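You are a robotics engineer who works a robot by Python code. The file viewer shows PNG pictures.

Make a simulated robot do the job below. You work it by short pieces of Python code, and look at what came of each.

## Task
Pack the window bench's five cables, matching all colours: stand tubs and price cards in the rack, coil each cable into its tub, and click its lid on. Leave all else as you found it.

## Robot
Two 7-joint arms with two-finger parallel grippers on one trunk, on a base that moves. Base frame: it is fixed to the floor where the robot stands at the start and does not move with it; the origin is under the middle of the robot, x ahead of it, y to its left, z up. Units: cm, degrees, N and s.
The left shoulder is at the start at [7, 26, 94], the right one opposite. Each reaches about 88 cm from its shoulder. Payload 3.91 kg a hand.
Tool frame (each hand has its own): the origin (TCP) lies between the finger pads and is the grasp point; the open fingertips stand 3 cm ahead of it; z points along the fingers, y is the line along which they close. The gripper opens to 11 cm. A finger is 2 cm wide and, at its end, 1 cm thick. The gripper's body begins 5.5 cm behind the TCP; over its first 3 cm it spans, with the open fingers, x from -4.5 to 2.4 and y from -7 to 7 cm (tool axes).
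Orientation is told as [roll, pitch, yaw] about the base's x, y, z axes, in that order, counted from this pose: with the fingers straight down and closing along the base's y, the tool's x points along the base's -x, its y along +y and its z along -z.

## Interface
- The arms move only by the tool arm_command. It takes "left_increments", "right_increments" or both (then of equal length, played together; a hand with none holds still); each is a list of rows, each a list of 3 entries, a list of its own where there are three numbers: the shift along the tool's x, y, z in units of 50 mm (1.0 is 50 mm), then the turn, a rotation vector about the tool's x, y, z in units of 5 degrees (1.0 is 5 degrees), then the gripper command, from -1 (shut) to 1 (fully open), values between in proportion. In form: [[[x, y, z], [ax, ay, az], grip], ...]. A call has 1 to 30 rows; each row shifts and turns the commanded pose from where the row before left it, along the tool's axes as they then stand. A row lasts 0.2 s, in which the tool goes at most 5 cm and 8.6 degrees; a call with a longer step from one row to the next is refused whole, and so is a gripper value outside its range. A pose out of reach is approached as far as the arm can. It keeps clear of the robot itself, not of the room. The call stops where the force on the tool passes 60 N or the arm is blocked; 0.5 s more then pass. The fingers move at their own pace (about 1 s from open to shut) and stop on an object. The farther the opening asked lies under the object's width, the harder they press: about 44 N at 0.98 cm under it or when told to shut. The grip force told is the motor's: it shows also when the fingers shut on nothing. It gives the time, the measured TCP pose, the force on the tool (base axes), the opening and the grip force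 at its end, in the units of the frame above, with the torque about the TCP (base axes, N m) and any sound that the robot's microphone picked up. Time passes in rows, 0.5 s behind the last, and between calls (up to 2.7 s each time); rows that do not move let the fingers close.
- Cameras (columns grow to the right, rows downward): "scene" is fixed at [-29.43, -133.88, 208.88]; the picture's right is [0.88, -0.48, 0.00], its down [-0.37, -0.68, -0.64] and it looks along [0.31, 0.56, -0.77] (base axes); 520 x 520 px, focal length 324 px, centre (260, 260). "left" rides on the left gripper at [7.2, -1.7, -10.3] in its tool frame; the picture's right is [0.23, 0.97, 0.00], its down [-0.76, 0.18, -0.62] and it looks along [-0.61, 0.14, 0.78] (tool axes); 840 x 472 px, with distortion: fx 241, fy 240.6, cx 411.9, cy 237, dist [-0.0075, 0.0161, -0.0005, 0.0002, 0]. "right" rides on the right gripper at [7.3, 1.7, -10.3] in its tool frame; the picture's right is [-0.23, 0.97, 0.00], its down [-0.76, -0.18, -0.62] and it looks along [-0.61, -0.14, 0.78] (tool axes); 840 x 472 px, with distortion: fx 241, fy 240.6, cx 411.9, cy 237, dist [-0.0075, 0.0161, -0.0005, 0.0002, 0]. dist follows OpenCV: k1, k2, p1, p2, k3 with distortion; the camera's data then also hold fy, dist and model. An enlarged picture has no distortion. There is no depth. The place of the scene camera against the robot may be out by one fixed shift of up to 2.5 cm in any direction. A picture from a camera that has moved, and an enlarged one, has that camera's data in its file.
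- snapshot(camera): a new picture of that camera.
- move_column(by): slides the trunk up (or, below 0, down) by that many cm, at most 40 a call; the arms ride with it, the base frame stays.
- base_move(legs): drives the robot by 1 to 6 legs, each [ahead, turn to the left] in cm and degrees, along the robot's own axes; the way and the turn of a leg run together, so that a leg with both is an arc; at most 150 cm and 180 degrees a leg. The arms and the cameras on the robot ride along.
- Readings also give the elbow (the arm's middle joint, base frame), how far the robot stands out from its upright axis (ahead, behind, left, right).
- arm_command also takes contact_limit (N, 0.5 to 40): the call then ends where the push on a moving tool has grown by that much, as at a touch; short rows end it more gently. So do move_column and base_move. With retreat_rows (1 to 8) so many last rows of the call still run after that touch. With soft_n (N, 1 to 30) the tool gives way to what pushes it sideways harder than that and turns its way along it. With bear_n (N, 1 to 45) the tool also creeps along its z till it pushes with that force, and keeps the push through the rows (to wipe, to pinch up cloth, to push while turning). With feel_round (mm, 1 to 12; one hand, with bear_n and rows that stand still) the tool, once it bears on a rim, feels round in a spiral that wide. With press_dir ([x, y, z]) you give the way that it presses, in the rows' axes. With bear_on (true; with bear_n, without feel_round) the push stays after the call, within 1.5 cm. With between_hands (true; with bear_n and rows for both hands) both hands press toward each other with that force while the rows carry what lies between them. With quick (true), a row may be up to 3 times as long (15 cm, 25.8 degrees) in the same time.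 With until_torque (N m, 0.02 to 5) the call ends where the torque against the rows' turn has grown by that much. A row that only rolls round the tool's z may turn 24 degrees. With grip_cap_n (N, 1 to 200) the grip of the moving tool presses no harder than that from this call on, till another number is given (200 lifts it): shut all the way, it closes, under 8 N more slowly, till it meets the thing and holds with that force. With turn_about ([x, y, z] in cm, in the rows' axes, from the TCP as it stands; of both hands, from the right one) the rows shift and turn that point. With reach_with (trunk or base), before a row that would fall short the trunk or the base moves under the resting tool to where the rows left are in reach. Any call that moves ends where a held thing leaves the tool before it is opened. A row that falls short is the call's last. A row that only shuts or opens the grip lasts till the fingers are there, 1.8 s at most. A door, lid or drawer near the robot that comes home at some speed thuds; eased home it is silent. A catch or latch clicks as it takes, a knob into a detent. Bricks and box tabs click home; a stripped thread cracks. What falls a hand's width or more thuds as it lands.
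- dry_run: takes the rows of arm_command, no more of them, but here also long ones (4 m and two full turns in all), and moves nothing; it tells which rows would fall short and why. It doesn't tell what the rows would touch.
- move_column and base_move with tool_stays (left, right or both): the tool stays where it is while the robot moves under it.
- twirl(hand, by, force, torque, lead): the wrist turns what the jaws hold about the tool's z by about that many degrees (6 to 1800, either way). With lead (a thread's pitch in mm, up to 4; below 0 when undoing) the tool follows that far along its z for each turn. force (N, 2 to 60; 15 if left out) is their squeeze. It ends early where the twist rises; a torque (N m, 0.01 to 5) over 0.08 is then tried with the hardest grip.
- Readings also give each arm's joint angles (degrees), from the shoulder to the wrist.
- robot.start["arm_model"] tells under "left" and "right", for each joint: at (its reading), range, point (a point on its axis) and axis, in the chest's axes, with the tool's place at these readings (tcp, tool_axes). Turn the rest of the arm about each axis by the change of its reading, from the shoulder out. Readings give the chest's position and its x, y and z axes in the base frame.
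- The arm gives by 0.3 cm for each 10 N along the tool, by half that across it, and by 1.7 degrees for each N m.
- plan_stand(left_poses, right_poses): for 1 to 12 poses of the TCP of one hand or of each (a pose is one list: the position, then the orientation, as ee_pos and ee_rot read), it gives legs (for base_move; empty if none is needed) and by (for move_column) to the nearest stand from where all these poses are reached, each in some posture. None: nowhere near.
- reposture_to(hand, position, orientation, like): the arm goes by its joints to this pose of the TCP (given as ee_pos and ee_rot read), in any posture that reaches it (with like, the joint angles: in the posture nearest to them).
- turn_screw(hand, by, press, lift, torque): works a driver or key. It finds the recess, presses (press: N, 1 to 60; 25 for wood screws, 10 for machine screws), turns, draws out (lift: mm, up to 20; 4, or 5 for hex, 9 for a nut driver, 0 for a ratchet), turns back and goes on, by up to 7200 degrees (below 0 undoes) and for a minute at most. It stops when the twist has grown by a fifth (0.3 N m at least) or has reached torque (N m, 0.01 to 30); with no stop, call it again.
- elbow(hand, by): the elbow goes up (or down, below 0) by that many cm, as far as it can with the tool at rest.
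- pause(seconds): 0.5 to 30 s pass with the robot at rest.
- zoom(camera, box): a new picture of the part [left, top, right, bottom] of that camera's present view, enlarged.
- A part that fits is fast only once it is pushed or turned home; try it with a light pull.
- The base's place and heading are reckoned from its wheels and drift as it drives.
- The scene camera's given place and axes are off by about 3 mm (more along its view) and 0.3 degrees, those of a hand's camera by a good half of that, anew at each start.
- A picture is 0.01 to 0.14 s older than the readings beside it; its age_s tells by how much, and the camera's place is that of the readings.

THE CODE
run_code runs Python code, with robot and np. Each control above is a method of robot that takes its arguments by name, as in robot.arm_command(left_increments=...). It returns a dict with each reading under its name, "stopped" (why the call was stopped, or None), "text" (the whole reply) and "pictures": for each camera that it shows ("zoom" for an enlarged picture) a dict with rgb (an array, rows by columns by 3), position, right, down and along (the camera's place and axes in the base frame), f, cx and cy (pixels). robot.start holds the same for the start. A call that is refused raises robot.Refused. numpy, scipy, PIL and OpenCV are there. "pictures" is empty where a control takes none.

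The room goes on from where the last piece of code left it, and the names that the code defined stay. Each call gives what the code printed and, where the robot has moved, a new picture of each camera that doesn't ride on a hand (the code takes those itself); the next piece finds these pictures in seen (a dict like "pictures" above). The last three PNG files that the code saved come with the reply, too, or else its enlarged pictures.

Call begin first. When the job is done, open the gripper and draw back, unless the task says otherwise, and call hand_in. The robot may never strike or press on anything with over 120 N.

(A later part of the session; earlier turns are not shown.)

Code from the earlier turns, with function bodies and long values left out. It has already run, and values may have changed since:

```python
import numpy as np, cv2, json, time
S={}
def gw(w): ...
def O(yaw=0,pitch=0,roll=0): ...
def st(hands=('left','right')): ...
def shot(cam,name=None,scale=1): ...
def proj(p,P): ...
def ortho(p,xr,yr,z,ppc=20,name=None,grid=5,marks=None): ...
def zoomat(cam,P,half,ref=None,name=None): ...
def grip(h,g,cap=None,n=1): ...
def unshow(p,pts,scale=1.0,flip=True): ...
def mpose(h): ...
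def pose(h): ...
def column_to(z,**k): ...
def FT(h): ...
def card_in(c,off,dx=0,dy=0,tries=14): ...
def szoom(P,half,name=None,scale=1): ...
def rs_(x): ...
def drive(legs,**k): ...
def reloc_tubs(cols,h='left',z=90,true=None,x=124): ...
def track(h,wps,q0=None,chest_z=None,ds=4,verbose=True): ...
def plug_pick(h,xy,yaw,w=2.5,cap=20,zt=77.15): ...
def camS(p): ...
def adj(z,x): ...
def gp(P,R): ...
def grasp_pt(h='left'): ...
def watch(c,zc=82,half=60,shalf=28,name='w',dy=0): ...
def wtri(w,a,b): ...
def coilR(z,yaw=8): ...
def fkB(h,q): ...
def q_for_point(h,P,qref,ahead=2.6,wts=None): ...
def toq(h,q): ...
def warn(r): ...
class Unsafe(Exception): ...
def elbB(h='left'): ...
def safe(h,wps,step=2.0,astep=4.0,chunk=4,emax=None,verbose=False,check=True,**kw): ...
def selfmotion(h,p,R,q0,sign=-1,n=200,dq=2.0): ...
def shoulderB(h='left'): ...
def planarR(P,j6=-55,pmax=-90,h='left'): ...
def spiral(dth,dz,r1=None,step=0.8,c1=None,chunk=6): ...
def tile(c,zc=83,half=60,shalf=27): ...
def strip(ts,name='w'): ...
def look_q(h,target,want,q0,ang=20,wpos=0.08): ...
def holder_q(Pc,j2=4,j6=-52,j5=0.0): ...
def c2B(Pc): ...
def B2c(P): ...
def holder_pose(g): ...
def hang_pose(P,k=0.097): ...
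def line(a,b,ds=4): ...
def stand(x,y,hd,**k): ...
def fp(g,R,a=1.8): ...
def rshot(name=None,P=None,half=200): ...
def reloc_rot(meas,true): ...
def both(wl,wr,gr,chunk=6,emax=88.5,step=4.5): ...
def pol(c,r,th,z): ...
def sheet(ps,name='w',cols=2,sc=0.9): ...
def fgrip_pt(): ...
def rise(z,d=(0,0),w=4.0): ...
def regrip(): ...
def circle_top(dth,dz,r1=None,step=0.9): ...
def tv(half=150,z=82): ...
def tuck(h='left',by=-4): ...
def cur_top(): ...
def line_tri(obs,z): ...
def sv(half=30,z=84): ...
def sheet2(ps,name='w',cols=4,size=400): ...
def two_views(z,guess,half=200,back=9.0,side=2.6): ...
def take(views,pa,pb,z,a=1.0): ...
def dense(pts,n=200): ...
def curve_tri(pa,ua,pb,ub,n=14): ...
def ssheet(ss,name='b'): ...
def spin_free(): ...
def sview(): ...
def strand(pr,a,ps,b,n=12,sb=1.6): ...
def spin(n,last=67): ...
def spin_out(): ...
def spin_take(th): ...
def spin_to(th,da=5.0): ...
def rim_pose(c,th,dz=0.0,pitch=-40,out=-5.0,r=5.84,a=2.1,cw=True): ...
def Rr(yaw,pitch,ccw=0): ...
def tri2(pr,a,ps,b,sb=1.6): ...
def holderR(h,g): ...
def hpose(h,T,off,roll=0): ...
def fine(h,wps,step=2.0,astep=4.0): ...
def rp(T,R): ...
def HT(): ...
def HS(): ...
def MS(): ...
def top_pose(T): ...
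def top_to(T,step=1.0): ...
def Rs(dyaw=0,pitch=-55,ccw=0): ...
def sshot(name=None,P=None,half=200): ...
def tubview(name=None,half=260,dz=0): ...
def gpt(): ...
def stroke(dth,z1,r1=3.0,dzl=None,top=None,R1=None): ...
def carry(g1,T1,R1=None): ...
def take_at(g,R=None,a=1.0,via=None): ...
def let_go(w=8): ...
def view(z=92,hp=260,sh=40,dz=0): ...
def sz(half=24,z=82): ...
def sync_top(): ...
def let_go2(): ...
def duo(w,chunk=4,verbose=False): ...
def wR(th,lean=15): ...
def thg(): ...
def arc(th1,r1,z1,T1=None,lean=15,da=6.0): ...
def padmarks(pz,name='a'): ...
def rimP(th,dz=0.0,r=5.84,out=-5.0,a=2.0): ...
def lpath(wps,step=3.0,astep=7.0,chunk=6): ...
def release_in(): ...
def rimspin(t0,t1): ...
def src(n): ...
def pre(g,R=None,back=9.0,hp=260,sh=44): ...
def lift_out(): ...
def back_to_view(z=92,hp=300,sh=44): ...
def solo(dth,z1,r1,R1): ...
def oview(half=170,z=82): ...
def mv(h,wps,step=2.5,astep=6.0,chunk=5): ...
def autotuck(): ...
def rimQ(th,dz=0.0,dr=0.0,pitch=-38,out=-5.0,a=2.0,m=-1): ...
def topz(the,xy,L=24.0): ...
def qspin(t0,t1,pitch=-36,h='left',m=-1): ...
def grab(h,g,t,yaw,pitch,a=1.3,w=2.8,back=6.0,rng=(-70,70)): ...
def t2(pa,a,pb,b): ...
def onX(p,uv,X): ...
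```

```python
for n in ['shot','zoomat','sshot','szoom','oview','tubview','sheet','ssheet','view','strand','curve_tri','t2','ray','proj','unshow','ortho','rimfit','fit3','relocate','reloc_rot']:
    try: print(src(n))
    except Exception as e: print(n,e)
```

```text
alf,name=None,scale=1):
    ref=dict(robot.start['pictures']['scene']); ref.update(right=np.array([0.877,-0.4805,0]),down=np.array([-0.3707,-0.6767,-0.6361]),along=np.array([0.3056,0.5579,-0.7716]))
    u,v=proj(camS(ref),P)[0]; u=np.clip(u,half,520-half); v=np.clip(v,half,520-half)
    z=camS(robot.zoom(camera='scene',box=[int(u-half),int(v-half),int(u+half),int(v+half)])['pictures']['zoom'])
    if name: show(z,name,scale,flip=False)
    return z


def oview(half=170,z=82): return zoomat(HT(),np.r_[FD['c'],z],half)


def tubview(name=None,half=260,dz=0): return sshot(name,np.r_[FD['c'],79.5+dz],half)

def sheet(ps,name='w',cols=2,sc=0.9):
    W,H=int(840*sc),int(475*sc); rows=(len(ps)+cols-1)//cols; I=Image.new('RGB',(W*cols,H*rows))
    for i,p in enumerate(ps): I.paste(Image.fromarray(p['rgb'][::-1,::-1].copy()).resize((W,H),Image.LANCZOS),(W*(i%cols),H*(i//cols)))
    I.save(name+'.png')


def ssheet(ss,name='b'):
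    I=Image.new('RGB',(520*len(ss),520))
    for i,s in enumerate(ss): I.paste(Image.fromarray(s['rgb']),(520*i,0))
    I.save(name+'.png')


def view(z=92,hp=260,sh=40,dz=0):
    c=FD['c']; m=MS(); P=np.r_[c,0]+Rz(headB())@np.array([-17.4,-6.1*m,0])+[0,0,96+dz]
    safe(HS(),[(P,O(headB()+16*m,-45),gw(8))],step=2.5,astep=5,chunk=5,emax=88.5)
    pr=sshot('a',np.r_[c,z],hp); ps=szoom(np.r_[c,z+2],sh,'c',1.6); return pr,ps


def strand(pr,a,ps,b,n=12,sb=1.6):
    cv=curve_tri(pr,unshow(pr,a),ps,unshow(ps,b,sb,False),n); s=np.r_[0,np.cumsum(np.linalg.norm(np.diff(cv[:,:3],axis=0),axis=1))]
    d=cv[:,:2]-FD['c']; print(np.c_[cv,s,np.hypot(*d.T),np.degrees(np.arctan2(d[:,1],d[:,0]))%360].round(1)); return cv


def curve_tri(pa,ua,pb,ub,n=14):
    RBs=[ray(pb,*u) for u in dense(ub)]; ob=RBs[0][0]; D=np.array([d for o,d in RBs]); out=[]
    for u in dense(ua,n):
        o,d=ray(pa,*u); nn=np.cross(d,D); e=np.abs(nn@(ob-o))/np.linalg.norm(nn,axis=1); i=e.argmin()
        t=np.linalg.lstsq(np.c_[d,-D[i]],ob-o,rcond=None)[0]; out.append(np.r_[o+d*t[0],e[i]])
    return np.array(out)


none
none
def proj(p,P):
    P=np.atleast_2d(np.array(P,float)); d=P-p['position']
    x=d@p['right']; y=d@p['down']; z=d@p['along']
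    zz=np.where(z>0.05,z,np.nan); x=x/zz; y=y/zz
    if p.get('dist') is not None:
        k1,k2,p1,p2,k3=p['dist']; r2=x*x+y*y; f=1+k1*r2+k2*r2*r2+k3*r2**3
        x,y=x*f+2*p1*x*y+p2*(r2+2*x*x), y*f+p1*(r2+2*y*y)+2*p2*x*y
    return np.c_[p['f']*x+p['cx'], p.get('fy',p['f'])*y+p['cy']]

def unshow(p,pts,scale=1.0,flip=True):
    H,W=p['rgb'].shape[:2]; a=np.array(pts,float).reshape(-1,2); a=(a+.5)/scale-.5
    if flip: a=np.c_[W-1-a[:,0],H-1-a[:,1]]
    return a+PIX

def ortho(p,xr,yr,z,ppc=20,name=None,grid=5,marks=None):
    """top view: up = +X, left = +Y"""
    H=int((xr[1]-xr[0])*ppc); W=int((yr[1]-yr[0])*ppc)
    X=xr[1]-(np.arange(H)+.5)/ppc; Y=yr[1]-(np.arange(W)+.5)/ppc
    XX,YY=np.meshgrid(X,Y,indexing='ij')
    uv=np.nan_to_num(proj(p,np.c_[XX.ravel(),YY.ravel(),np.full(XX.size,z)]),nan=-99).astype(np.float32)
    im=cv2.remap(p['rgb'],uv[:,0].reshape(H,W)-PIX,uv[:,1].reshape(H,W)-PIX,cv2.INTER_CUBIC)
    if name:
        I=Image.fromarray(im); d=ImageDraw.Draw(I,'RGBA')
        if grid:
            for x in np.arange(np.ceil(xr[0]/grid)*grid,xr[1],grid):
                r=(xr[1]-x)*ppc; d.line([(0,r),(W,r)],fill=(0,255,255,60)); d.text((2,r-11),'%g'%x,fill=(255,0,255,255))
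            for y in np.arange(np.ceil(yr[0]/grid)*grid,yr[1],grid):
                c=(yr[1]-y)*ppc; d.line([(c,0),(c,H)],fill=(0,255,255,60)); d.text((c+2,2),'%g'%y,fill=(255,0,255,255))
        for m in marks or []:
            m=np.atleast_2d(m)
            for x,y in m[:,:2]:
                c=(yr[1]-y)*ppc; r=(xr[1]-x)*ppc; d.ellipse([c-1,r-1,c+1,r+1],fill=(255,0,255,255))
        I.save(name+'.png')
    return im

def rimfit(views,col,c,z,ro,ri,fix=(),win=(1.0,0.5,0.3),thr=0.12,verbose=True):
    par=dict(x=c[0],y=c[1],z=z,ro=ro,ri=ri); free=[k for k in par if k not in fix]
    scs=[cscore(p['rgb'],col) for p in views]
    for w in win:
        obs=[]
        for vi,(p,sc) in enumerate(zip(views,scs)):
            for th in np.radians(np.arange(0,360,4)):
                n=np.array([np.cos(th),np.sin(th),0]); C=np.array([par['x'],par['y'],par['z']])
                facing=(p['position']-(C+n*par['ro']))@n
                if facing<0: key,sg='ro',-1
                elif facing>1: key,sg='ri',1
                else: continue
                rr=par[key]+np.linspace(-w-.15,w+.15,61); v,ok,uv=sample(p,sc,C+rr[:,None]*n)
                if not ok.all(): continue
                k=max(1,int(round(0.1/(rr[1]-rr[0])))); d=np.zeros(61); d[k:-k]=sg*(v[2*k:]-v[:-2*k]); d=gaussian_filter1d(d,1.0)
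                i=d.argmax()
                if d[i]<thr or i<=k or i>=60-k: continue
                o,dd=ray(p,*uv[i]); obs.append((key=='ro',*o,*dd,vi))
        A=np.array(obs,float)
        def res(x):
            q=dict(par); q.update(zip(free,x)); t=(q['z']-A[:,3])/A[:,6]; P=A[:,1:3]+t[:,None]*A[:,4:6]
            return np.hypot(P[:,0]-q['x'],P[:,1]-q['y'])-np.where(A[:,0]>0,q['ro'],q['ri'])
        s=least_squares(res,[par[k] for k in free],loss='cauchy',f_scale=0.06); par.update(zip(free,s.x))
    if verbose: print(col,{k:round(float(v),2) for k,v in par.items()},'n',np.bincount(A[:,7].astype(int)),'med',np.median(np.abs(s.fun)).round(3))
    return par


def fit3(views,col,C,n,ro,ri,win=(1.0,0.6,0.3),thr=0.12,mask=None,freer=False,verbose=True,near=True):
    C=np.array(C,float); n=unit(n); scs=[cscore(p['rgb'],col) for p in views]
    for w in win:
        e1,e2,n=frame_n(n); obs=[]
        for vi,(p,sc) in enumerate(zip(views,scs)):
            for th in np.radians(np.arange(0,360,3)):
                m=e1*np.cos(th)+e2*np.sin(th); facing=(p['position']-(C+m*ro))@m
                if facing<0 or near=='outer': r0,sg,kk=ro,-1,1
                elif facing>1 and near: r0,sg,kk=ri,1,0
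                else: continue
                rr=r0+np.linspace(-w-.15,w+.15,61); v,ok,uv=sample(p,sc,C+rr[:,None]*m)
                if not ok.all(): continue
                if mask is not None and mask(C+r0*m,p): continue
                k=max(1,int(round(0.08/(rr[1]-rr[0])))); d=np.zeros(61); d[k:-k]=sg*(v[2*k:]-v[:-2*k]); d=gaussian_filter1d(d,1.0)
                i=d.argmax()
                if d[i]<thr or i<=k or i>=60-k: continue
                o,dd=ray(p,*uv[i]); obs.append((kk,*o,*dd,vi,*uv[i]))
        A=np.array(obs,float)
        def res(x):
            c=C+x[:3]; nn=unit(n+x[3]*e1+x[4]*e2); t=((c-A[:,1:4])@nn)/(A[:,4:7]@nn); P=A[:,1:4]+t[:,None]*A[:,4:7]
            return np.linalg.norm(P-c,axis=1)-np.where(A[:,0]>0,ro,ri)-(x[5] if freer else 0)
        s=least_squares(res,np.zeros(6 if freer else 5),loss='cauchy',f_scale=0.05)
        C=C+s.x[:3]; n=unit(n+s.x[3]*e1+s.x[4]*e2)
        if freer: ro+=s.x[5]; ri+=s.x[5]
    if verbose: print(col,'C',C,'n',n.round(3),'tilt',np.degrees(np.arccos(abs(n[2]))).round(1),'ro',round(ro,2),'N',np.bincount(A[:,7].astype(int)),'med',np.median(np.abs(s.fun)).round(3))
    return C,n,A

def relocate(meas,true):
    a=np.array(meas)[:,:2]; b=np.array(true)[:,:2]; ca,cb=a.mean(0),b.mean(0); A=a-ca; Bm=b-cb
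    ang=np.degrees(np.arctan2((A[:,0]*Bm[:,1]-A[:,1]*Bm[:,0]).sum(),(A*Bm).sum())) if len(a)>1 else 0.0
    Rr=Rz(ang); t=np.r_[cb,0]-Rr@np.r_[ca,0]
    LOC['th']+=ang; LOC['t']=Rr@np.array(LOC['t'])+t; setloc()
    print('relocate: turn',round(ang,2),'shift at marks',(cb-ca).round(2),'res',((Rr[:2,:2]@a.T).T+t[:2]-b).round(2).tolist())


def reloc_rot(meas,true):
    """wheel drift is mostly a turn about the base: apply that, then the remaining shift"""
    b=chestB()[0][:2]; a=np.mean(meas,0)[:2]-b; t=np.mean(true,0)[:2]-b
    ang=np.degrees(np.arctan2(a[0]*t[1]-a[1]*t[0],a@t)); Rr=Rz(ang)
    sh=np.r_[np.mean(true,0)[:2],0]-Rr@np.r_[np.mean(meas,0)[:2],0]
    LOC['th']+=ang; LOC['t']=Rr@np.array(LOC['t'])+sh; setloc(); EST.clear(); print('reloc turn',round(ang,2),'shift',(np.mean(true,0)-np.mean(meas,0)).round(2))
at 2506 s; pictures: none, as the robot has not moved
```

```python
for n in ['shot','zoomat','sshot','t2','holder_q','safe','duo','lpath','autotuck','tuck','go','rel','precise','dry','track','st']:
    try: print(src(n))
    except Exception as e: print(n,e)
p=shot('left'); 
z=szoom([110,60,78],90,'c',1.6)
```

```text
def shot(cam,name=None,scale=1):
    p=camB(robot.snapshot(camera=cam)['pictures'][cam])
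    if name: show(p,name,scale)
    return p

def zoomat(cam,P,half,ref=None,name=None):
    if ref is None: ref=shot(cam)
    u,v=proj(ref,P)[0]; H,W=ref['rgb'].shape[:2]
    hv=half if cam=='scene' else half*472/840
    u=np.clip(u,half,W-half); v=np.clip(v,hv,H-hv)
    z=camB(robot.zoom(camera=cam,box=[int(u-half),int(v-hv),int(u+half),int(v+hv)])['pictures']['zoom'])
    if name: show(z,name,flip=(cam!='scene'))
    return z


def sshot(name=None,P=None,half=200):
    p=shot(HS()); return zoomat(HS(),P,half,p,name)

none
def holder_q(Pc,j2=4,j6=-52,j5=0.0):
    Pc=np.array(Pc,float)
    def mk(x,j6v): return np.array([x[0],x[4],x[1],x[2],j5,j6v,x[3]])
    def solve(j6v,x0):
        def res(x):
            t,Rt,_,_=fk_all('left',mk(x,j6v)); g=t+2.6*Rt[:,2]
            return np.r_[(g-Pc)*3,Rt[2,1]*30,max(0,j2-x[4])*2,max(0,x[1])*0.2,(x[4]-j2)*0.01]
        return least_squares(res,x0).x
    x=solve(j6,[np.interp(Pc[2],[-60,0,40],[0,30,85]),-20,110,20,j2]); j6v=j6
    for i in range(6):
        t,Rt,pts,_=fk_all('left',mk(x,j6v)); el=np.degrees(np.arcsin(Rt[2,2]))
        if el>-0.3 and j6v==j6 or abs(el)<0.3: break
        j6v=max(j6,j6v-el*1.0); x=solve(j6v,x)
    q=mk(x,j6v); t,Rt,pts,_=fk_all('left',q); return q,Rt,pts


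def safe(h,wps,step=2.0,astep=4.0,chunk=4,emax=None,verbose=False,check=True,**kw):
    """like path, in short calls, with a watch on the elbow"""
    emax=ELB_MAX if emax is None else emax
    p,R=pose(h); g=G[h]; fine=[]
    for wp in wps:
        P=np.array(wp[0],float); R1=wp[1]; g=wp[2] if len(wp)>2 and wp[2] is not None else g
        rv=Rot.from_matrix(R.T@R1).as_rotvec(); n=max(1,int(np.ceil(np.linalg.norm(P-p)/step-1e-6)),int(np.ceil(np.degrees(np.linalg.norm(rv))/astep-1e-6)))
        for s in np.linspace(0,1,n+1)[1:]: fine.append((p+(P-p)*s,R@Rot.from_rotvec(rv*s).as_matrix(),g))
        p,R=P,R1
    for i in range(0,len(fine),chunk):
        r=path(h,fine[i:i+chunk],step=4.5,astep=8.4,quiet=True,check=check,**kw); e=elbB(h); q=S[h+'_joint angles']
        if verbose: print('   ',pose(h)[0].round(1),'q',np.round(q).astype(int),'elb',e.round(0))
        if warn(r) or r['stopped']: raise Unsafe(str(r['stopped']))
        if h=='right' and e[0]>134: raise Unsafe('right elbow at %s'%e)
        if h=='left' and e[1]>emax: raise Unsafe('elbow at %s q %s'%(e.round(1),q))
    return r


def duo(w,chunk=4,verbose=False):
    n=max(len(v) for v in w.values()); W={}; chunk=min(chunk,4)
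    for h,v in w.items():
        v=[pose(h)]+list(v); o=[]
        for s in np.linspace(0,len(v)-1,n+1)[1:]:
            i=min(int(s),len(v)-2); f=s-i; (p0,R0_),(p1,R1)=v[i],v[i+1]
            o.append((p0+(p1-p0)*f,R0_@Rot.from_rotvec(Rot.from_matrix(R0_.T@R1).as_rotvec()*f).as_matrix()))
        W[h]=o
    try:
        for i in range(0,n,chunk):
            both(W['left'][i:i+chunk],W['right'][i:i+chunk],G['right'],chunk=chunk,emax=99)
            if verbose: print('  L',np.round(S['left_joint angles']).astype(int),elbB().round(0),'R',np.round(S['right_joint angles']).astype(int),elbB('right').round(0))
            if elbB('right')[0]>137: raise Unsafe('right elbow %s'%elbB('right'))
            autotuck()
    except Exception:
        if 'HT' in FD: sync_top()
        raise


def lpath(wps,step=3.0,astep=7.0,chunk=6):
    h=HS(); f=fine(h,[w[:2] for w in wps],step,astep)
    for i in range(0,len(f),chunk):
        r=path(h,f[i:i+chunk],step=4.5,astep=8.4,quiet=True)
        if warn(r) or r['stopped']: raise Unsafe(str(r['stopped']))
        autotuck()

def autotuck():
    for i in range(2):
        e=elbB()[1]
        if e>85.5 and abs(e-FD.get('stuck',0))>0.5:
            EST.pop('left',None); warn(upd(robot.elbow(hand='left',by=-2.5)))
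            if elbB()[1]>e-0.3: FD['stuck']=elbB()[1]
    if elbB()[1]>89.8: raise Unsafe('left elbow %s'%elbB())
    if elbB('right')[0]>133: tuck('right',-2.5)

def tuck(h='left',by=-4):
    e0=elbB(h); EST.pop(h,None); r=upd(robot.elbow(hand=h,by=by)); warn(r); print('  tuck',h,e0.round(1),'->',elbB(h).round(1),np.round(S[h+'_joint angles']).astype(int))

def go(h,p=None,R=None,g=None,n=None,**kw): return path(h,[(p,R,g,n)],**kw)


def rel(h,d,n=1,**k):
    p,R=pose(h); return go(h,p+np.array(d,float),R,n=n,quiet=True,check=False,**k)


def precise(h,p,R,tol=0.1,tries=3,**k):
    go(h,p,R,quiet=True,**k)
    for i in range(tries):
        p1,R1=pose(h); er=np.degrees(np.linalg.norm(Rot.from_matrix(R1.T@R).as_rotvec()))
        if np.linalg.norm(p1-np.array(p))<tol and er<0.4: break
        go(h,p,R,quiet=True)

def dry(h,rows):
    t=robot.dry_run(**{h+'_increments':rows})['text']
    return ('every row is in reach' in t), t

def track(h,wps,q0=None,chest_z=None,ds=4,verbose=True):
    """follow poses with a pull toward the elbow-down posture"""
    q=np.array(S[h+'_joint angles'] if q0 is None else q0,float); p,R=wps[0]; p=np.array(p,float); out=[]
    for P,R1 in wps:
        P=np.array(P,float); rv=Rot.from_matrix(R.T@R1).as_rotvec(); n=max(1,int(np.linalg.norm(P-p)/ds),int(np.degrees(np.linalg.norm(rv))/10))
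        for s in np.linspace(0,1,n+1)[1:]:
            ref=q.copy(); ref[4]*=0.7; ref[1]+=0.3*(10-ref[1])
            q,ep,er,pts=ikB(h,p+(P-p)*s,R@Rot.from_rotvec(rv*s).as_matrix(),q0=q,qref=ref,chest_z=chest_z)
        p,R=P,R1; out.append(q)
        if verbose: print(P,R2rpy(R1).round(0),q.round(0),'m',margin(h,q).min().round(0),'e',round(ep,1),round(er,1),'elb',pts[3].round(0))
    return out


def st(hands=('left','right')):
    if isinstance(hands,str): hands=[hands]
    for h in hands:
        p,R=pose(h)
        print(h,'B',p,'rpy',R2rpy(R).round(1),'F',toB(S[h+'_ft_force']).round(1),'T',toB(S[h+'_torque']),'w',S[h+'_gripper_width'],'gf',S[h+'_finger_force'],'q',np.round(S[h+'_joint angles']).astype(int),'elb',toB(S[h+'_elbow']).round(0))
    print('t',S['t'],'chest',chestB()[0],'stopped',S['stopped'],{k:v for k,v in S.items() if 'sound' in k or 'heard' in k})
at 2506 s; pictures: c.png
```

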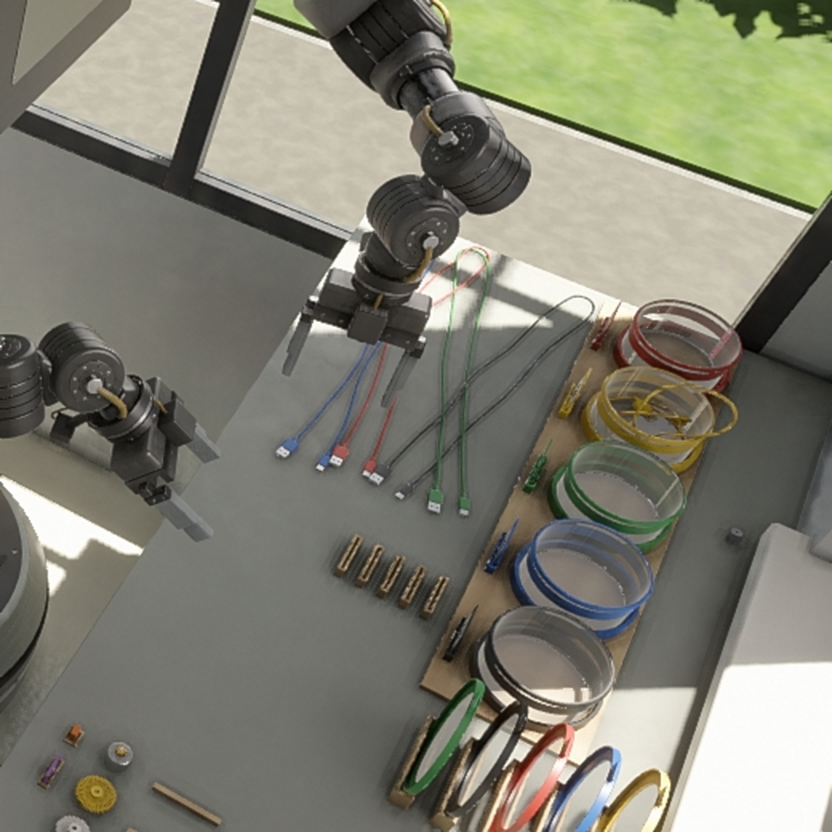

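```python
st()
mv('left',[([98.45,51.2,84],O(-95),gw(2.5))],step=2,astep=5)
p=zoomat('left',[98.5,51.2,74.5],150,name='a')
ortho(p,(94,104),(46,58),74.7,ppc=50,name='b',grid=1)
```

```text
left B [99.95 54.94 86.02] rpy [ -0.1 -12.  -80. ] F [ 0.3  0.1 -0.1] T [-0.01 -0.02  0.05] w 10.03 gf 0.1 q [ 51  20 -63  84 -84 -32  61] elb [ 87.  81. 110.]
right B [93.59 27.03 88.69] rpy [ -0.2 -48.1  20.4] F [-0.1 -0.4  0.9] T [ 0.01 -0.   -0.01] w 9.94 gf 0.0 q [ -3  28 -33 122  -6 -58  31] elb [57.  3. 98.]
t 2506.4 chest [ 49.61  44.71 131.87] stopped None {}
at 2508 s; pictures: scene, a.png, b.png
```

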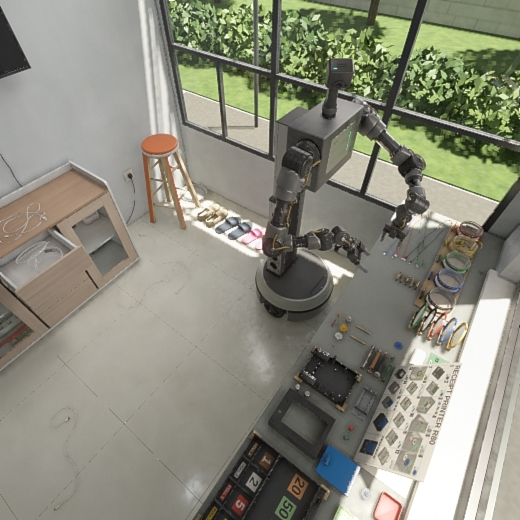

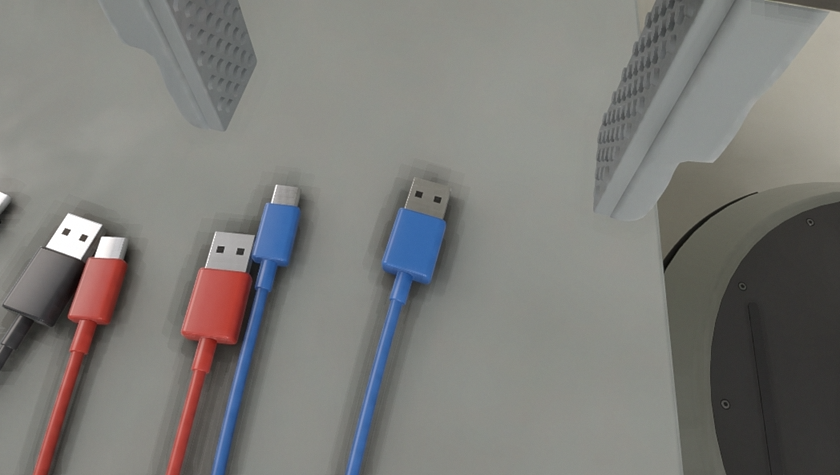

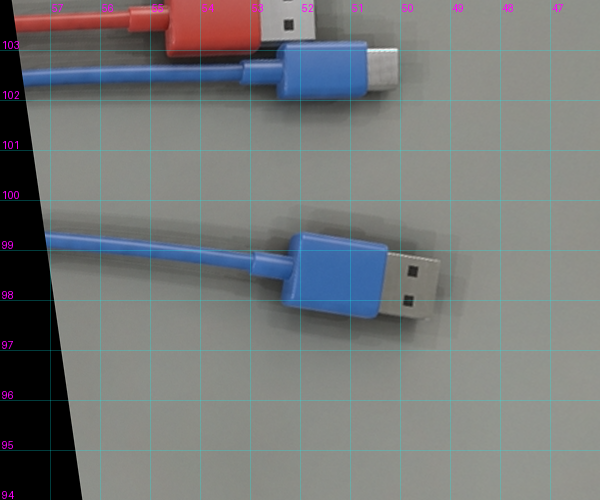

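```python
grip('left',gw(2.6),n=2); print(S['left_gripper_width'])
plug_pick('left',(98.5,51.2),-99,w=2.6)
p1=zoomat('left',[98.5,52,74.5],200)
mv('left',[([98.5,54,82],O(-95,-8)),([98.5,59,88],O(-80,-25))],step=1.5,astep=5)
p2=shot('left'); sheet([p1,p2]); z=szoom([105,70,80],70,'c',1.6); st('left')
```

```text
2.81
left B [98.43 51.17 77.12] rpy [ -0.1  -0.1 -99. ] F [0.2 0.4 0.1] T [-0.   -0.05 -0.02] w 1.41 gf 16.2 q [ 59   7 -95  65 -68 -24  47] elb [ 89.  72. 112.]
t 2517.6 chest [ 49.7   44.68 131.83] stopped None {}
left B [98.45 58.99 87.92] rpy [ -0.3 -25.  -80. ] F [ 0.3 -0.   0.5] T [ 0.   -0.01  0.  ] w 1.4 gf 16.1 q [ 45  33 -57  96 -74 -23  54] elb [ 82.  89. 110.]
t 2522.1 chest [ 49.61  44.54 132.07] stopped None {}
at 2522 s; pictures: scene, w.png, c.png
```

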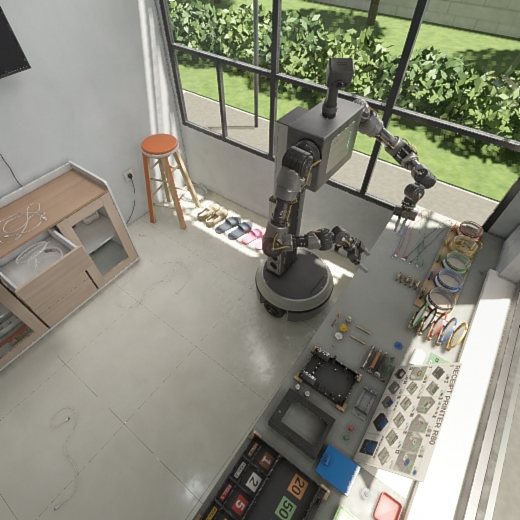

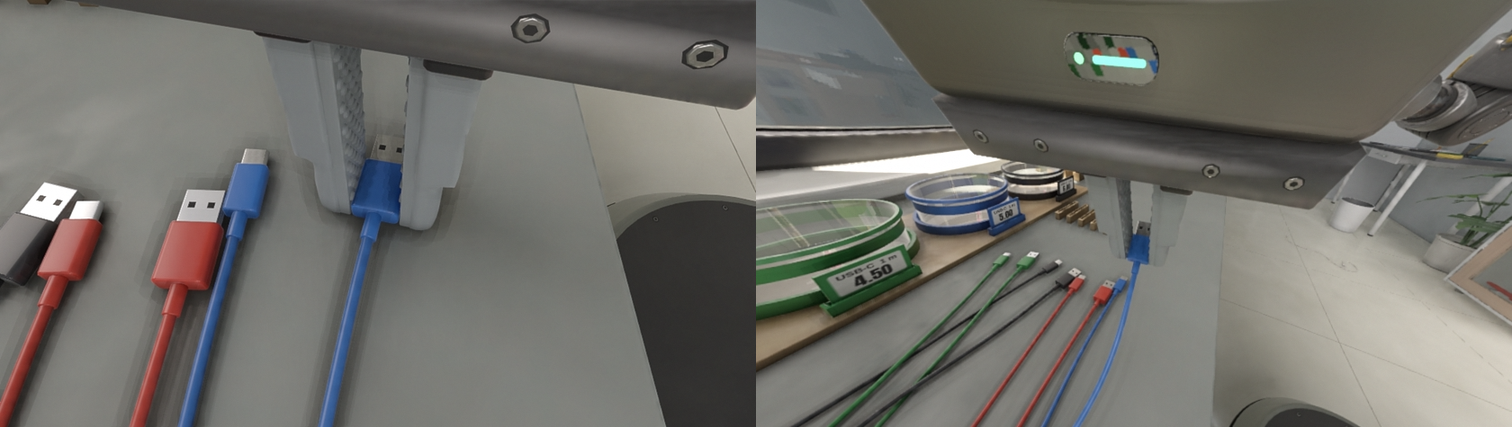

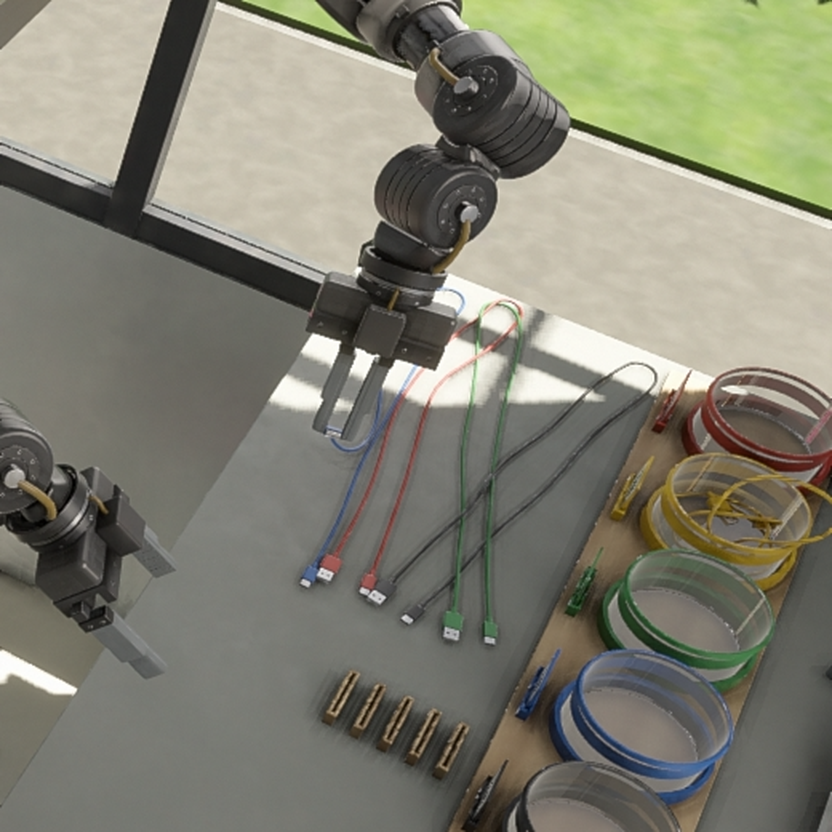

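```python
wl=[(pose('left')),([99,58,92],O(-55,-40)),([100,56,98],O(-38,-58)),([101,54,105],O(-35,-72))]
track('left',wl)
track('left',wl,chest_z=137)
g=np.array([103,52,100.5])
for yaw in (50,60,70):
    R=O(yaw,-78); track('right',[pose('right'),(g-8*R[:,2],R),(g-1.3*R[:,2],R)],chest_z=137)
```

```text
[98.45 58.99 87.92] [ -0. -25. -80.] [ 48.  34. -63.  97. -70. -20.  55.] m 14.0 e 0.0 0.0 elb [ 83.  89. 111.]
[99. 58. 92.] [  0. -40. -55.] [ 44.  43. -66. 112. -45. -30.  73.] m 32.0 e 0.0 0.0 elb [ 79.  94. 112.]
[100.  56.  98.] [  0. -58. -38.] [ 35.  44. -65. 123. -13. -46.  63.] m 21.0 e 0.0 0.0 elb [ 75.  94. 109.]
[101.  54. 105.] [ -0. -72. -35.] [ 29.  40. -59. 128.   4. -47.  46.] m 16.0 e 0.0 0.0 elb [ 74.  92. 106.]
[98.45 58.99 87.92] [ -0. -25. -80.] [ 44.  33. -65.  89. -63. -21.  47.] m 21.0 e 0.0 0.0 elb [ 82.  88. 114.]
[99. 58. 92.] [  0. -40. -55.] [ 38.  41. -65. 105. -39. -29.  63.] m 39.0 e 0.0 0.0 elb [ 77.  93. 114.]
[100.  56.  98.] [  0. -58. -38.] [ 27.  42. -63. 116.  -6. -40.  52.] m 28.0 e 0.0 0.0 elb [ 73.  93. 111.]
[101.  54. 105.] [ -0. -72. -35.] [ 22.  38. -59. 121.   9. -39.  38.] m 23.0 e 0.0 0.0 elb [ 71.  91. 108.]
[93.53 26.86 88.59] [ -0. -48.  20.] [ -5.  26. -33. 114.  -0. -49.  24.] m 30.0 e 0.0 0.0 elb [ 55.   4. 102.]
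[ 97.97  46.01 102.16] [ -0. -78.  50.] [ 11.  16. -41. 109. -15. -24.  23.] m 23.0 e 0.0 0.0 elb [ 65.  10. 101.]
[102.18  51.03 100.77] [ -0. -78.  50.] [ 17.   9. -44.  97. -13. -21.  21.] m 16.0 e 0.0 0.0 elb [ 69.  15. 102.]
[93.53 26.86 88.59] [ -0. -48.  20.] [ -5.  26. -33. 114.  -0. -49.  24.] m 30.0 e 0.0 0.0 elb [ 55.   4. 102.]
[ 99.09  45.22 102.16] [  0. -78.  60.] [ 18.  21. -43. 105. -25. -14.  32.] m 28.0 e 0.0 0.0 elb [ 69.   7. 104.]
[102.36  50.9  100.77] [  0. -78.  60.] [ 24.  13. -48.  93. -22. -13.  29.] m 20.0 e 0.0 0.0 elb [ 73.  12. 104.]
[93.53 26.86 88.59] [ -0. -48.  20.] [ -5.  26. -33. 114.  -0. -49.  24.] m 30.0 e 0.0 0.0 elb [ 55.   4. 102.]
[100.32  44.65 102.16] [  0. -78.  70.] [ 26.  24. -46.  98. -33.  -2.  35.] m 31.0 e 0.0 0.0 elb [ 74.   5. 106.]
[102.57  50.81 100.77] [  0. -78.  70.] [ 31.  16. -52.  88. -29.  -2.  33.] m 23.0 e 0.0 0.0 elb [ 77.  10. 106.]
at 2522 s; pictures: none, as the robot has not moved
```

```python
wl=[(pose('left')),([99,54,91],O(-60,-35)),([100,49,97],O(-35,-55)),([102,46,105],O(-30,-72))]
track('left',wl,chest_z=137)
column_to(137,tool_stays='both'); autotuck(); st()
mv('right',[([90,22,93],O(30,-60))])
mv('left',wl[1:],step=1.5,astep=4,chunk=4); st()
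z=szoom([105,62,85],80,'c',1.6); p=shot('left','a')
```

```text
[98.45 58.99 87.92] [ -0. -25. -80.] [ 44.  33. -65.  89. -63. -21.  47.] m 21.0 e 0.0 0.0 elb [ 82.  88. 114.]
[99. 54. 91.] [  0. -35. -60.] [ 43.  34. -69. 101. -47. -31.  65.] m 37.0 e 0.0 0.0 elb [ 81.  89. 114.]
[100.  49.  97.] [  0. -55. -35.] [ 33.  31. -73. 113.   1. -52.  52.] m 31.0 e 0.0 0.0 elb [ 77.  87. 109.]
[102.  46. 105.] [ -0. -72. -30.] [ 27.  24. -70. 116.  30. -48.  24.] m 28.0 e 0.0 0.0 elb [ 75.  83. 106.]
left B [98.44 58.94 87.82] rpy [ -0.4 -25.  -80.1] F [-0.  -0.1  0.1] T [-0.02  0.01  0.04] w 1.4 gf 16.6 q [ 32  25 -38  86 -80 -33  37] elb [ 78.  85. 109.]
right B [93.62 26.95 88.51] rpy [ -0.2 -48.1  20.4] F [-0.9  0.1 -0.9] T [-0.04  0.01  0.01] w 9.94 gf 0.1 q [ -5  26 -34 114   0 -49  25] elb [ 55.   4. 102.]
t 2524.9 chest [ 49.61  44.69 136.95] stopped None {}
left B [101.98  45.95 104.99] rpy [  0.1 -72.  -30. ] F [ 0.9 -0.3 -0.3] T [-0.04  0.01  0.02] w 1.4 gf 16.1 q [  9  11 -42 116  10 -46  10] elb [ 65.  76. 100.]
right B [90.02 21.92 92.91] rpy [ -0.1 -59.9  30. ] F [-0.8 -0.1  0.4] T [-0.03 -0.02  0.01] w 9.94 gf 0.1 q [-13  41 -29 121  -4 -28  31] elb [ 52.  -4. 108.]
t 2533.8 chest [ 49.64  44.6  136.83] stopped None {}
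at 2534 s; pictures: scene, c.png, a.png
```

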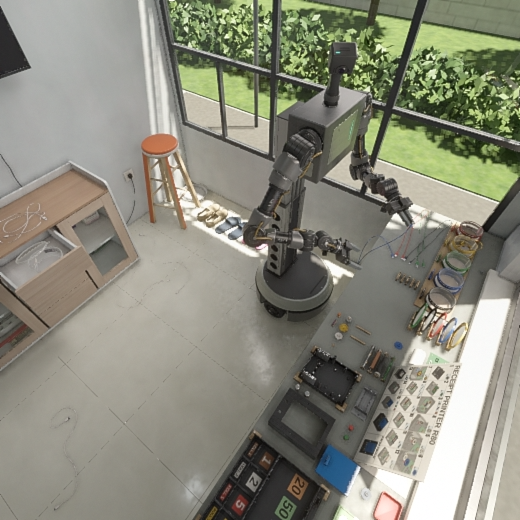

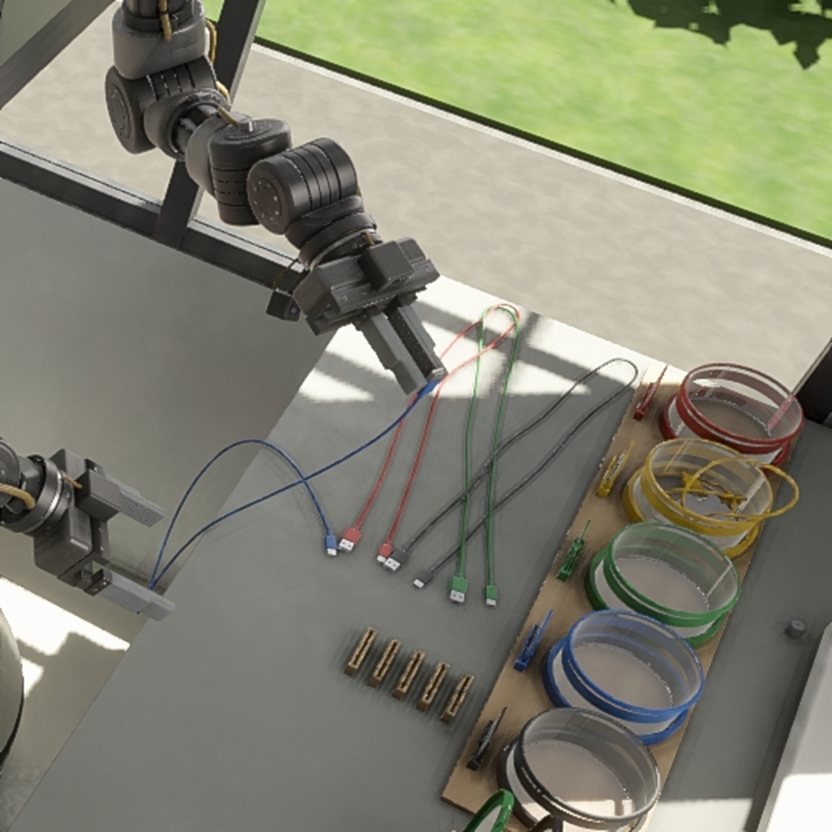

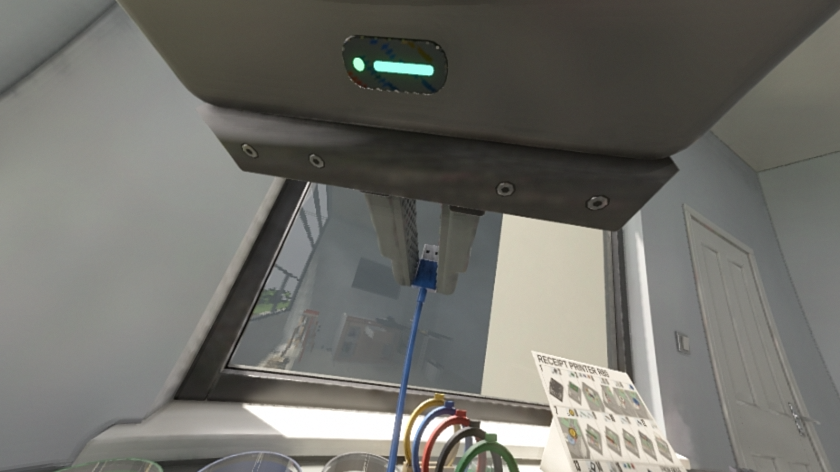

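```python
column_to(142.5)
mv('left',[([104,46,118],O(-30,-85)),([106,46,126],O(-30,-95))],step=1.5,astep=4,chunk=4); st()
z=szoom([100,50,90],90,'c',1.6); p=shot('right','a')
g=np.array([108,44.7,121.5])
for yaw in (50,60,70):
    R=O(yaw,-90); track('right',[pose('right'),(g-8*R[:,2],R),(g-1.3*R[:,2],R)])
```

```text
left B [106.04  46.04 126.02] rpy [180. -85. 150.] F [-0.4 -0.6 -0.3] T [0.   0.03 0.03] w 1.4 gf 16.6 q [ 18   9 -38 120   9 -37  12] elb [ 71.  75. 107.]
right B [90.09 22.   98.66] rpy [ -0.3 -59.8  30.1] F [ 0.1 -0.6 -1. ] T [-0.03 -0.04  0.  ] w 9.94 gf 0.1 q [-13  41 -29 121  -4 -28  31] elb [ 51.  -4. 113.]
t 2539.9 chest [ 49.58  44.53 142.6 ] stopped None {}
[90.09 22.   98.66] [ -0. -60.  30.] [-13.  40. -28. 121.  -6. -28.  30.] m 23.0 e 0.0 0.0 elb [ 51.  -5. 113.]
[102.86  38.57 121.5 ] [ 50. -90.   0.] [ 21.  26. -33. 118. -21. -19.  42.] m 26.0 e 0.0 0.0 elb [ 71.   3. 111.]
[107.16  43.7  121.5 ] [ 50. -90.   0.] [ 28.  18. -38. 108. -19. -19.  39.] m 25.0 e 0.0 0.0 elb [ 75.   8. 111.]
[90.09 22.   98.66] [ -0. -60.  30.] [-13.  40. -28. 121.  -6. -28.  30.] m 23.0 e 0.0 0.0 elb [ 51.  -5. 113.]
[104.    37.77 121.5 ] [ 60. -90.   0.] [ 28.  30. -35. 112. -28.  -5.  48.] m 32.0 e 0.0 0.0 elb [ 74.   1. 114.]
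[107.35  43.57 121.5 ] [ 60. -90.   0.] [ 34.  22. -41. 103. -25.  -7.  45.] m 29.0 e 0.0 0.0 elb [ 78.   5. 114.]
[90.09 22.   98.66] [ -0. -60.  30.] [-13.  40. -28. 121.  -6. -28.  30.] m 23.0 e 0.0 0.0 elb [ 51.  -5. 113.]
[105.26  37.18 121.5 ] [ 70. -90.   0.] [ 35.  32. -39. 103. -33.  10.  50.] m 39.0 e 0.0 0.0 elb [ 77.  -1. 117.]
[107.56  43.48 121.5 ] [ 70. -90.   0.] [ 40.  25. -45.  97. -30.   6.  48.] m 32.0 e 0.0 0.0 elb [ 80.   4. 117.]
at 2541 s; pictures: scene, c.png, a.png
```

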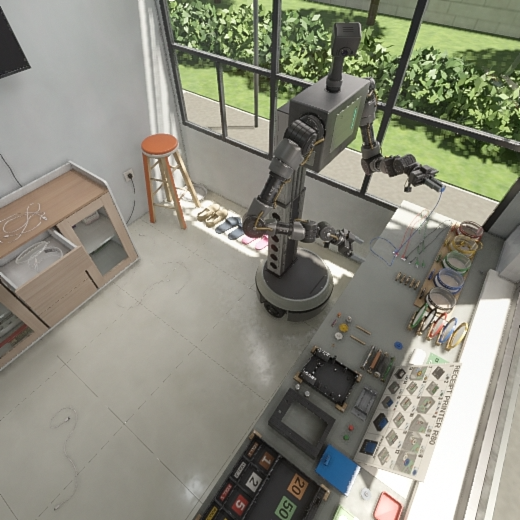

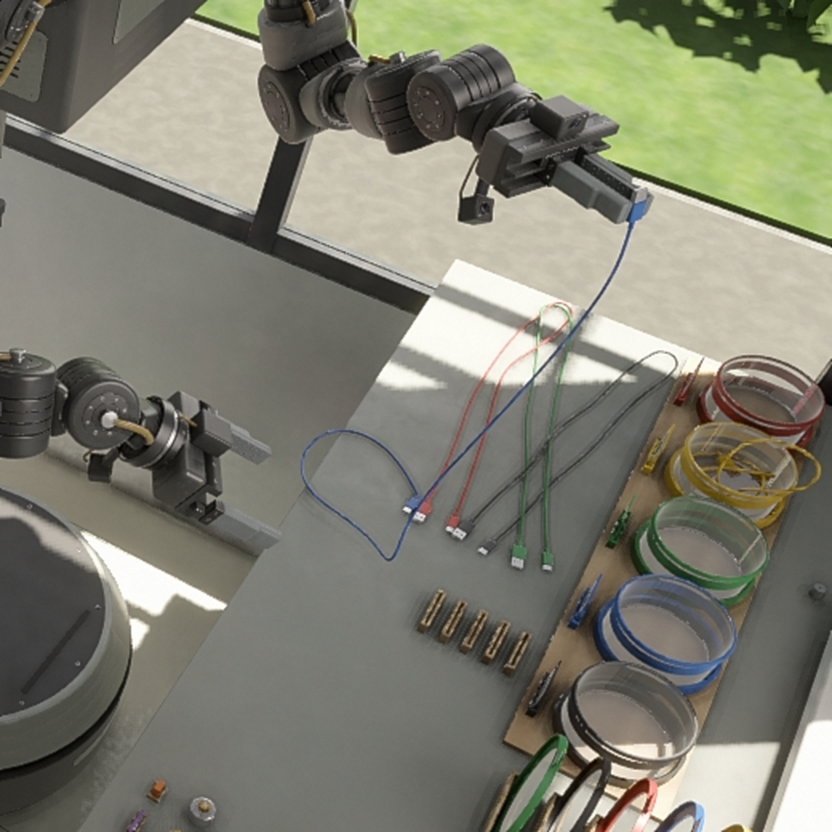

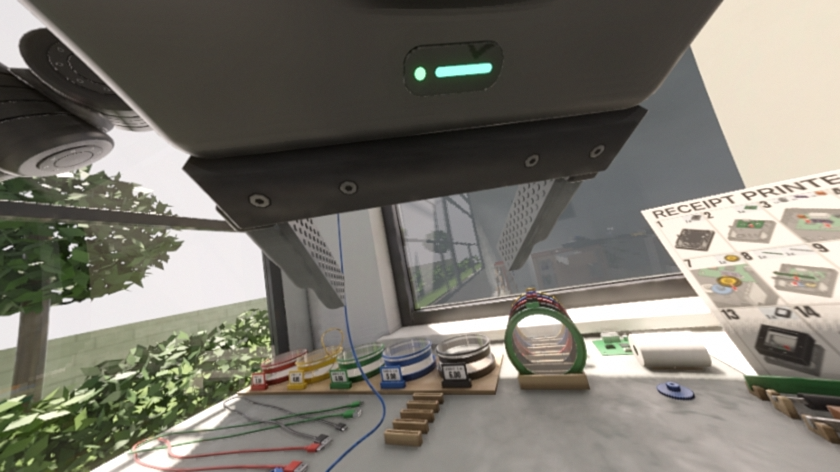

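```python
mv('left',[([106,46,126],O(-45,-92))],step=1.5,astep=4)
p,R=pose('left'); g=p+2.6*R[:,2]+5.2*R[:,0]; print(g)
Rh=O(62,-90)
mv('right',[([97,27,110],O(45,-80),gw(4)),(g-9*Rh[:,2],Rh,gw(4))],step=2.5,astep=5); st()
pl=zoomat('left',g,200,name='a'); pr=zoomat('right',g,200,name='b')
print(proj(pl,g),proj(pr,g))
```

```text
[107.99  44.07 120.9 ]
left B [106.02  46.05 126.01] rpy [-177.5  -88.   132.5] F [ 0.   0.3 -0.9] T [-0.    0.02  0.01] w 1.4 gf 16.7 q [ 27  21 -38 119 -13 -30  40] elb [ 76.  83. 112.]
right B [103.73  36.09 120.89] rpy [-170.1  -89.9 -127.9] F [-0.1 -0.7  0.7] T [-0.   -0.01  0.  ] w 3.99 gf 0.1 q [ 27  33 -34 110 -29   0  48] elb [ 73.   0. 115.]
t 2546.7 chest [ 49.57  44.51 142.5 ] stopped None {}
[[423.11 227.27]] [[421.47 237.75]]
at 2547 s; pictures: scene, a.png, b.png
```

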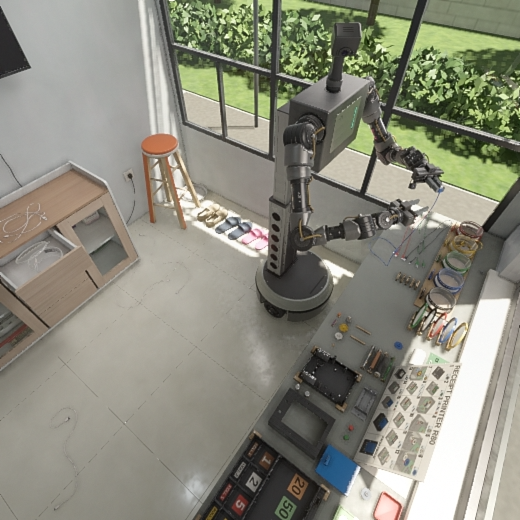

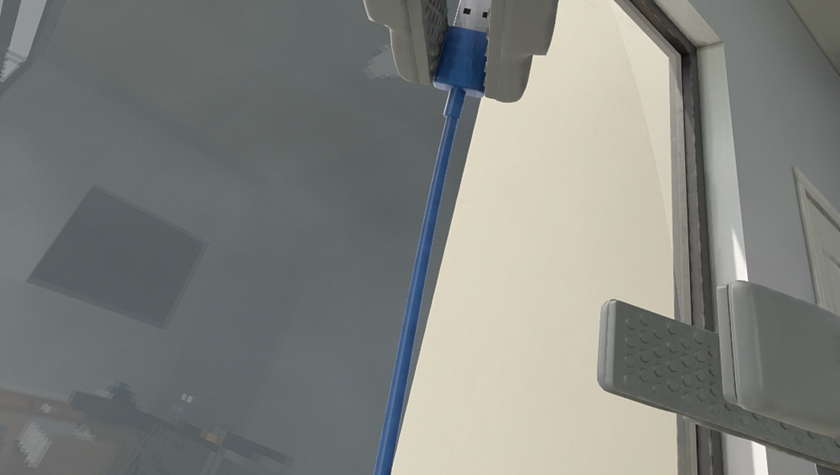

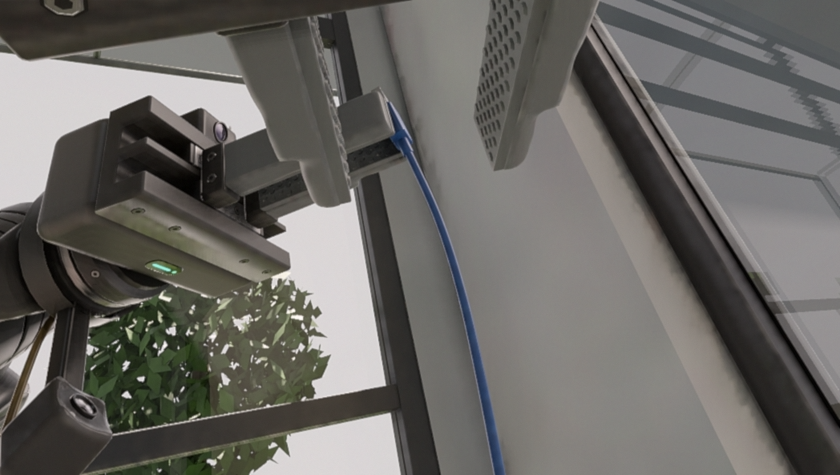

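```python
cv=curve_tri(pl,unshow(pl,[(452,116),(436,195),(420,270),(402,365),(384,465)]),pr,unshow(pr,[(403,140),(412,160),(430,198),(450,255),(470,325),(487,405),(499,470)]),10)
s=np.r_[0,np.cumsum(np.linalg.norm(np.diff(cv[:,:3],axis=0),axis=1))]; print(np.c_[cv,s].round(2))
```

```text
[[108.38  43.76 124.37   0.02   0.  ]
 [108.48  43.59 123.34   0.01   1.05]
 [108.57  43.44 122.38   0.01   2.03]
 [108.63  43.34 121.47   0.     2.94]
 [108.64  43.27 120.63   0.01   3.79]
 [108.64  43.2  119.84   0.02   4.58]
 [108.62  43.14 119.12   0.02   5.3 ]
 [108.6   43.08 118.45   0.01   5.98]
 [108.57  43.03 117.82   0.01   6.6 ]
 [108.53  42.99 117.25   0.     7.18]]
at 2547 s; pictures: none, as the robot has not moved
```

```python
ok,p1=grab('right',[108.63,43.3,121.3],[0,0.1,1],62,-90,a=1.5,w=2.8,back=6)
print(ok); p2=zoomat('left',[108.6,43.3,122],200); p3=zoomat('right',[108.6,43.3,122],200)
sheet([p1,p2,p3]); st()
```

```text
roll 2.0 cable in tool [-1.    0.01  0.09]
w 0.29
True
left B [106.02  46.05 126.01] rpy [-177.5  -88.   132.5] F [-0.9 -0.1 -1.6] T [-0.02  0.04  0.02] w 1.4 gf 16.6 q [ 27  20 -38 118 -13 -30  40] elb [ 76.  83. 112.]
right B [107.92  42.01 121.3 ] rpy [-93.9 -88.  155.8] F [0.3 0.9 0.3] T [ 0.03 -0.04  0.02] w 0.29 gf 13.4 q [ 34  23 -38 101 -30  -2  43] elb [ 77.   5. 114.]
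t 2552.9 chest [ 49.61  44.53 142.62] stopped None {}
at 2553 s; pictures: scene, w.png
```

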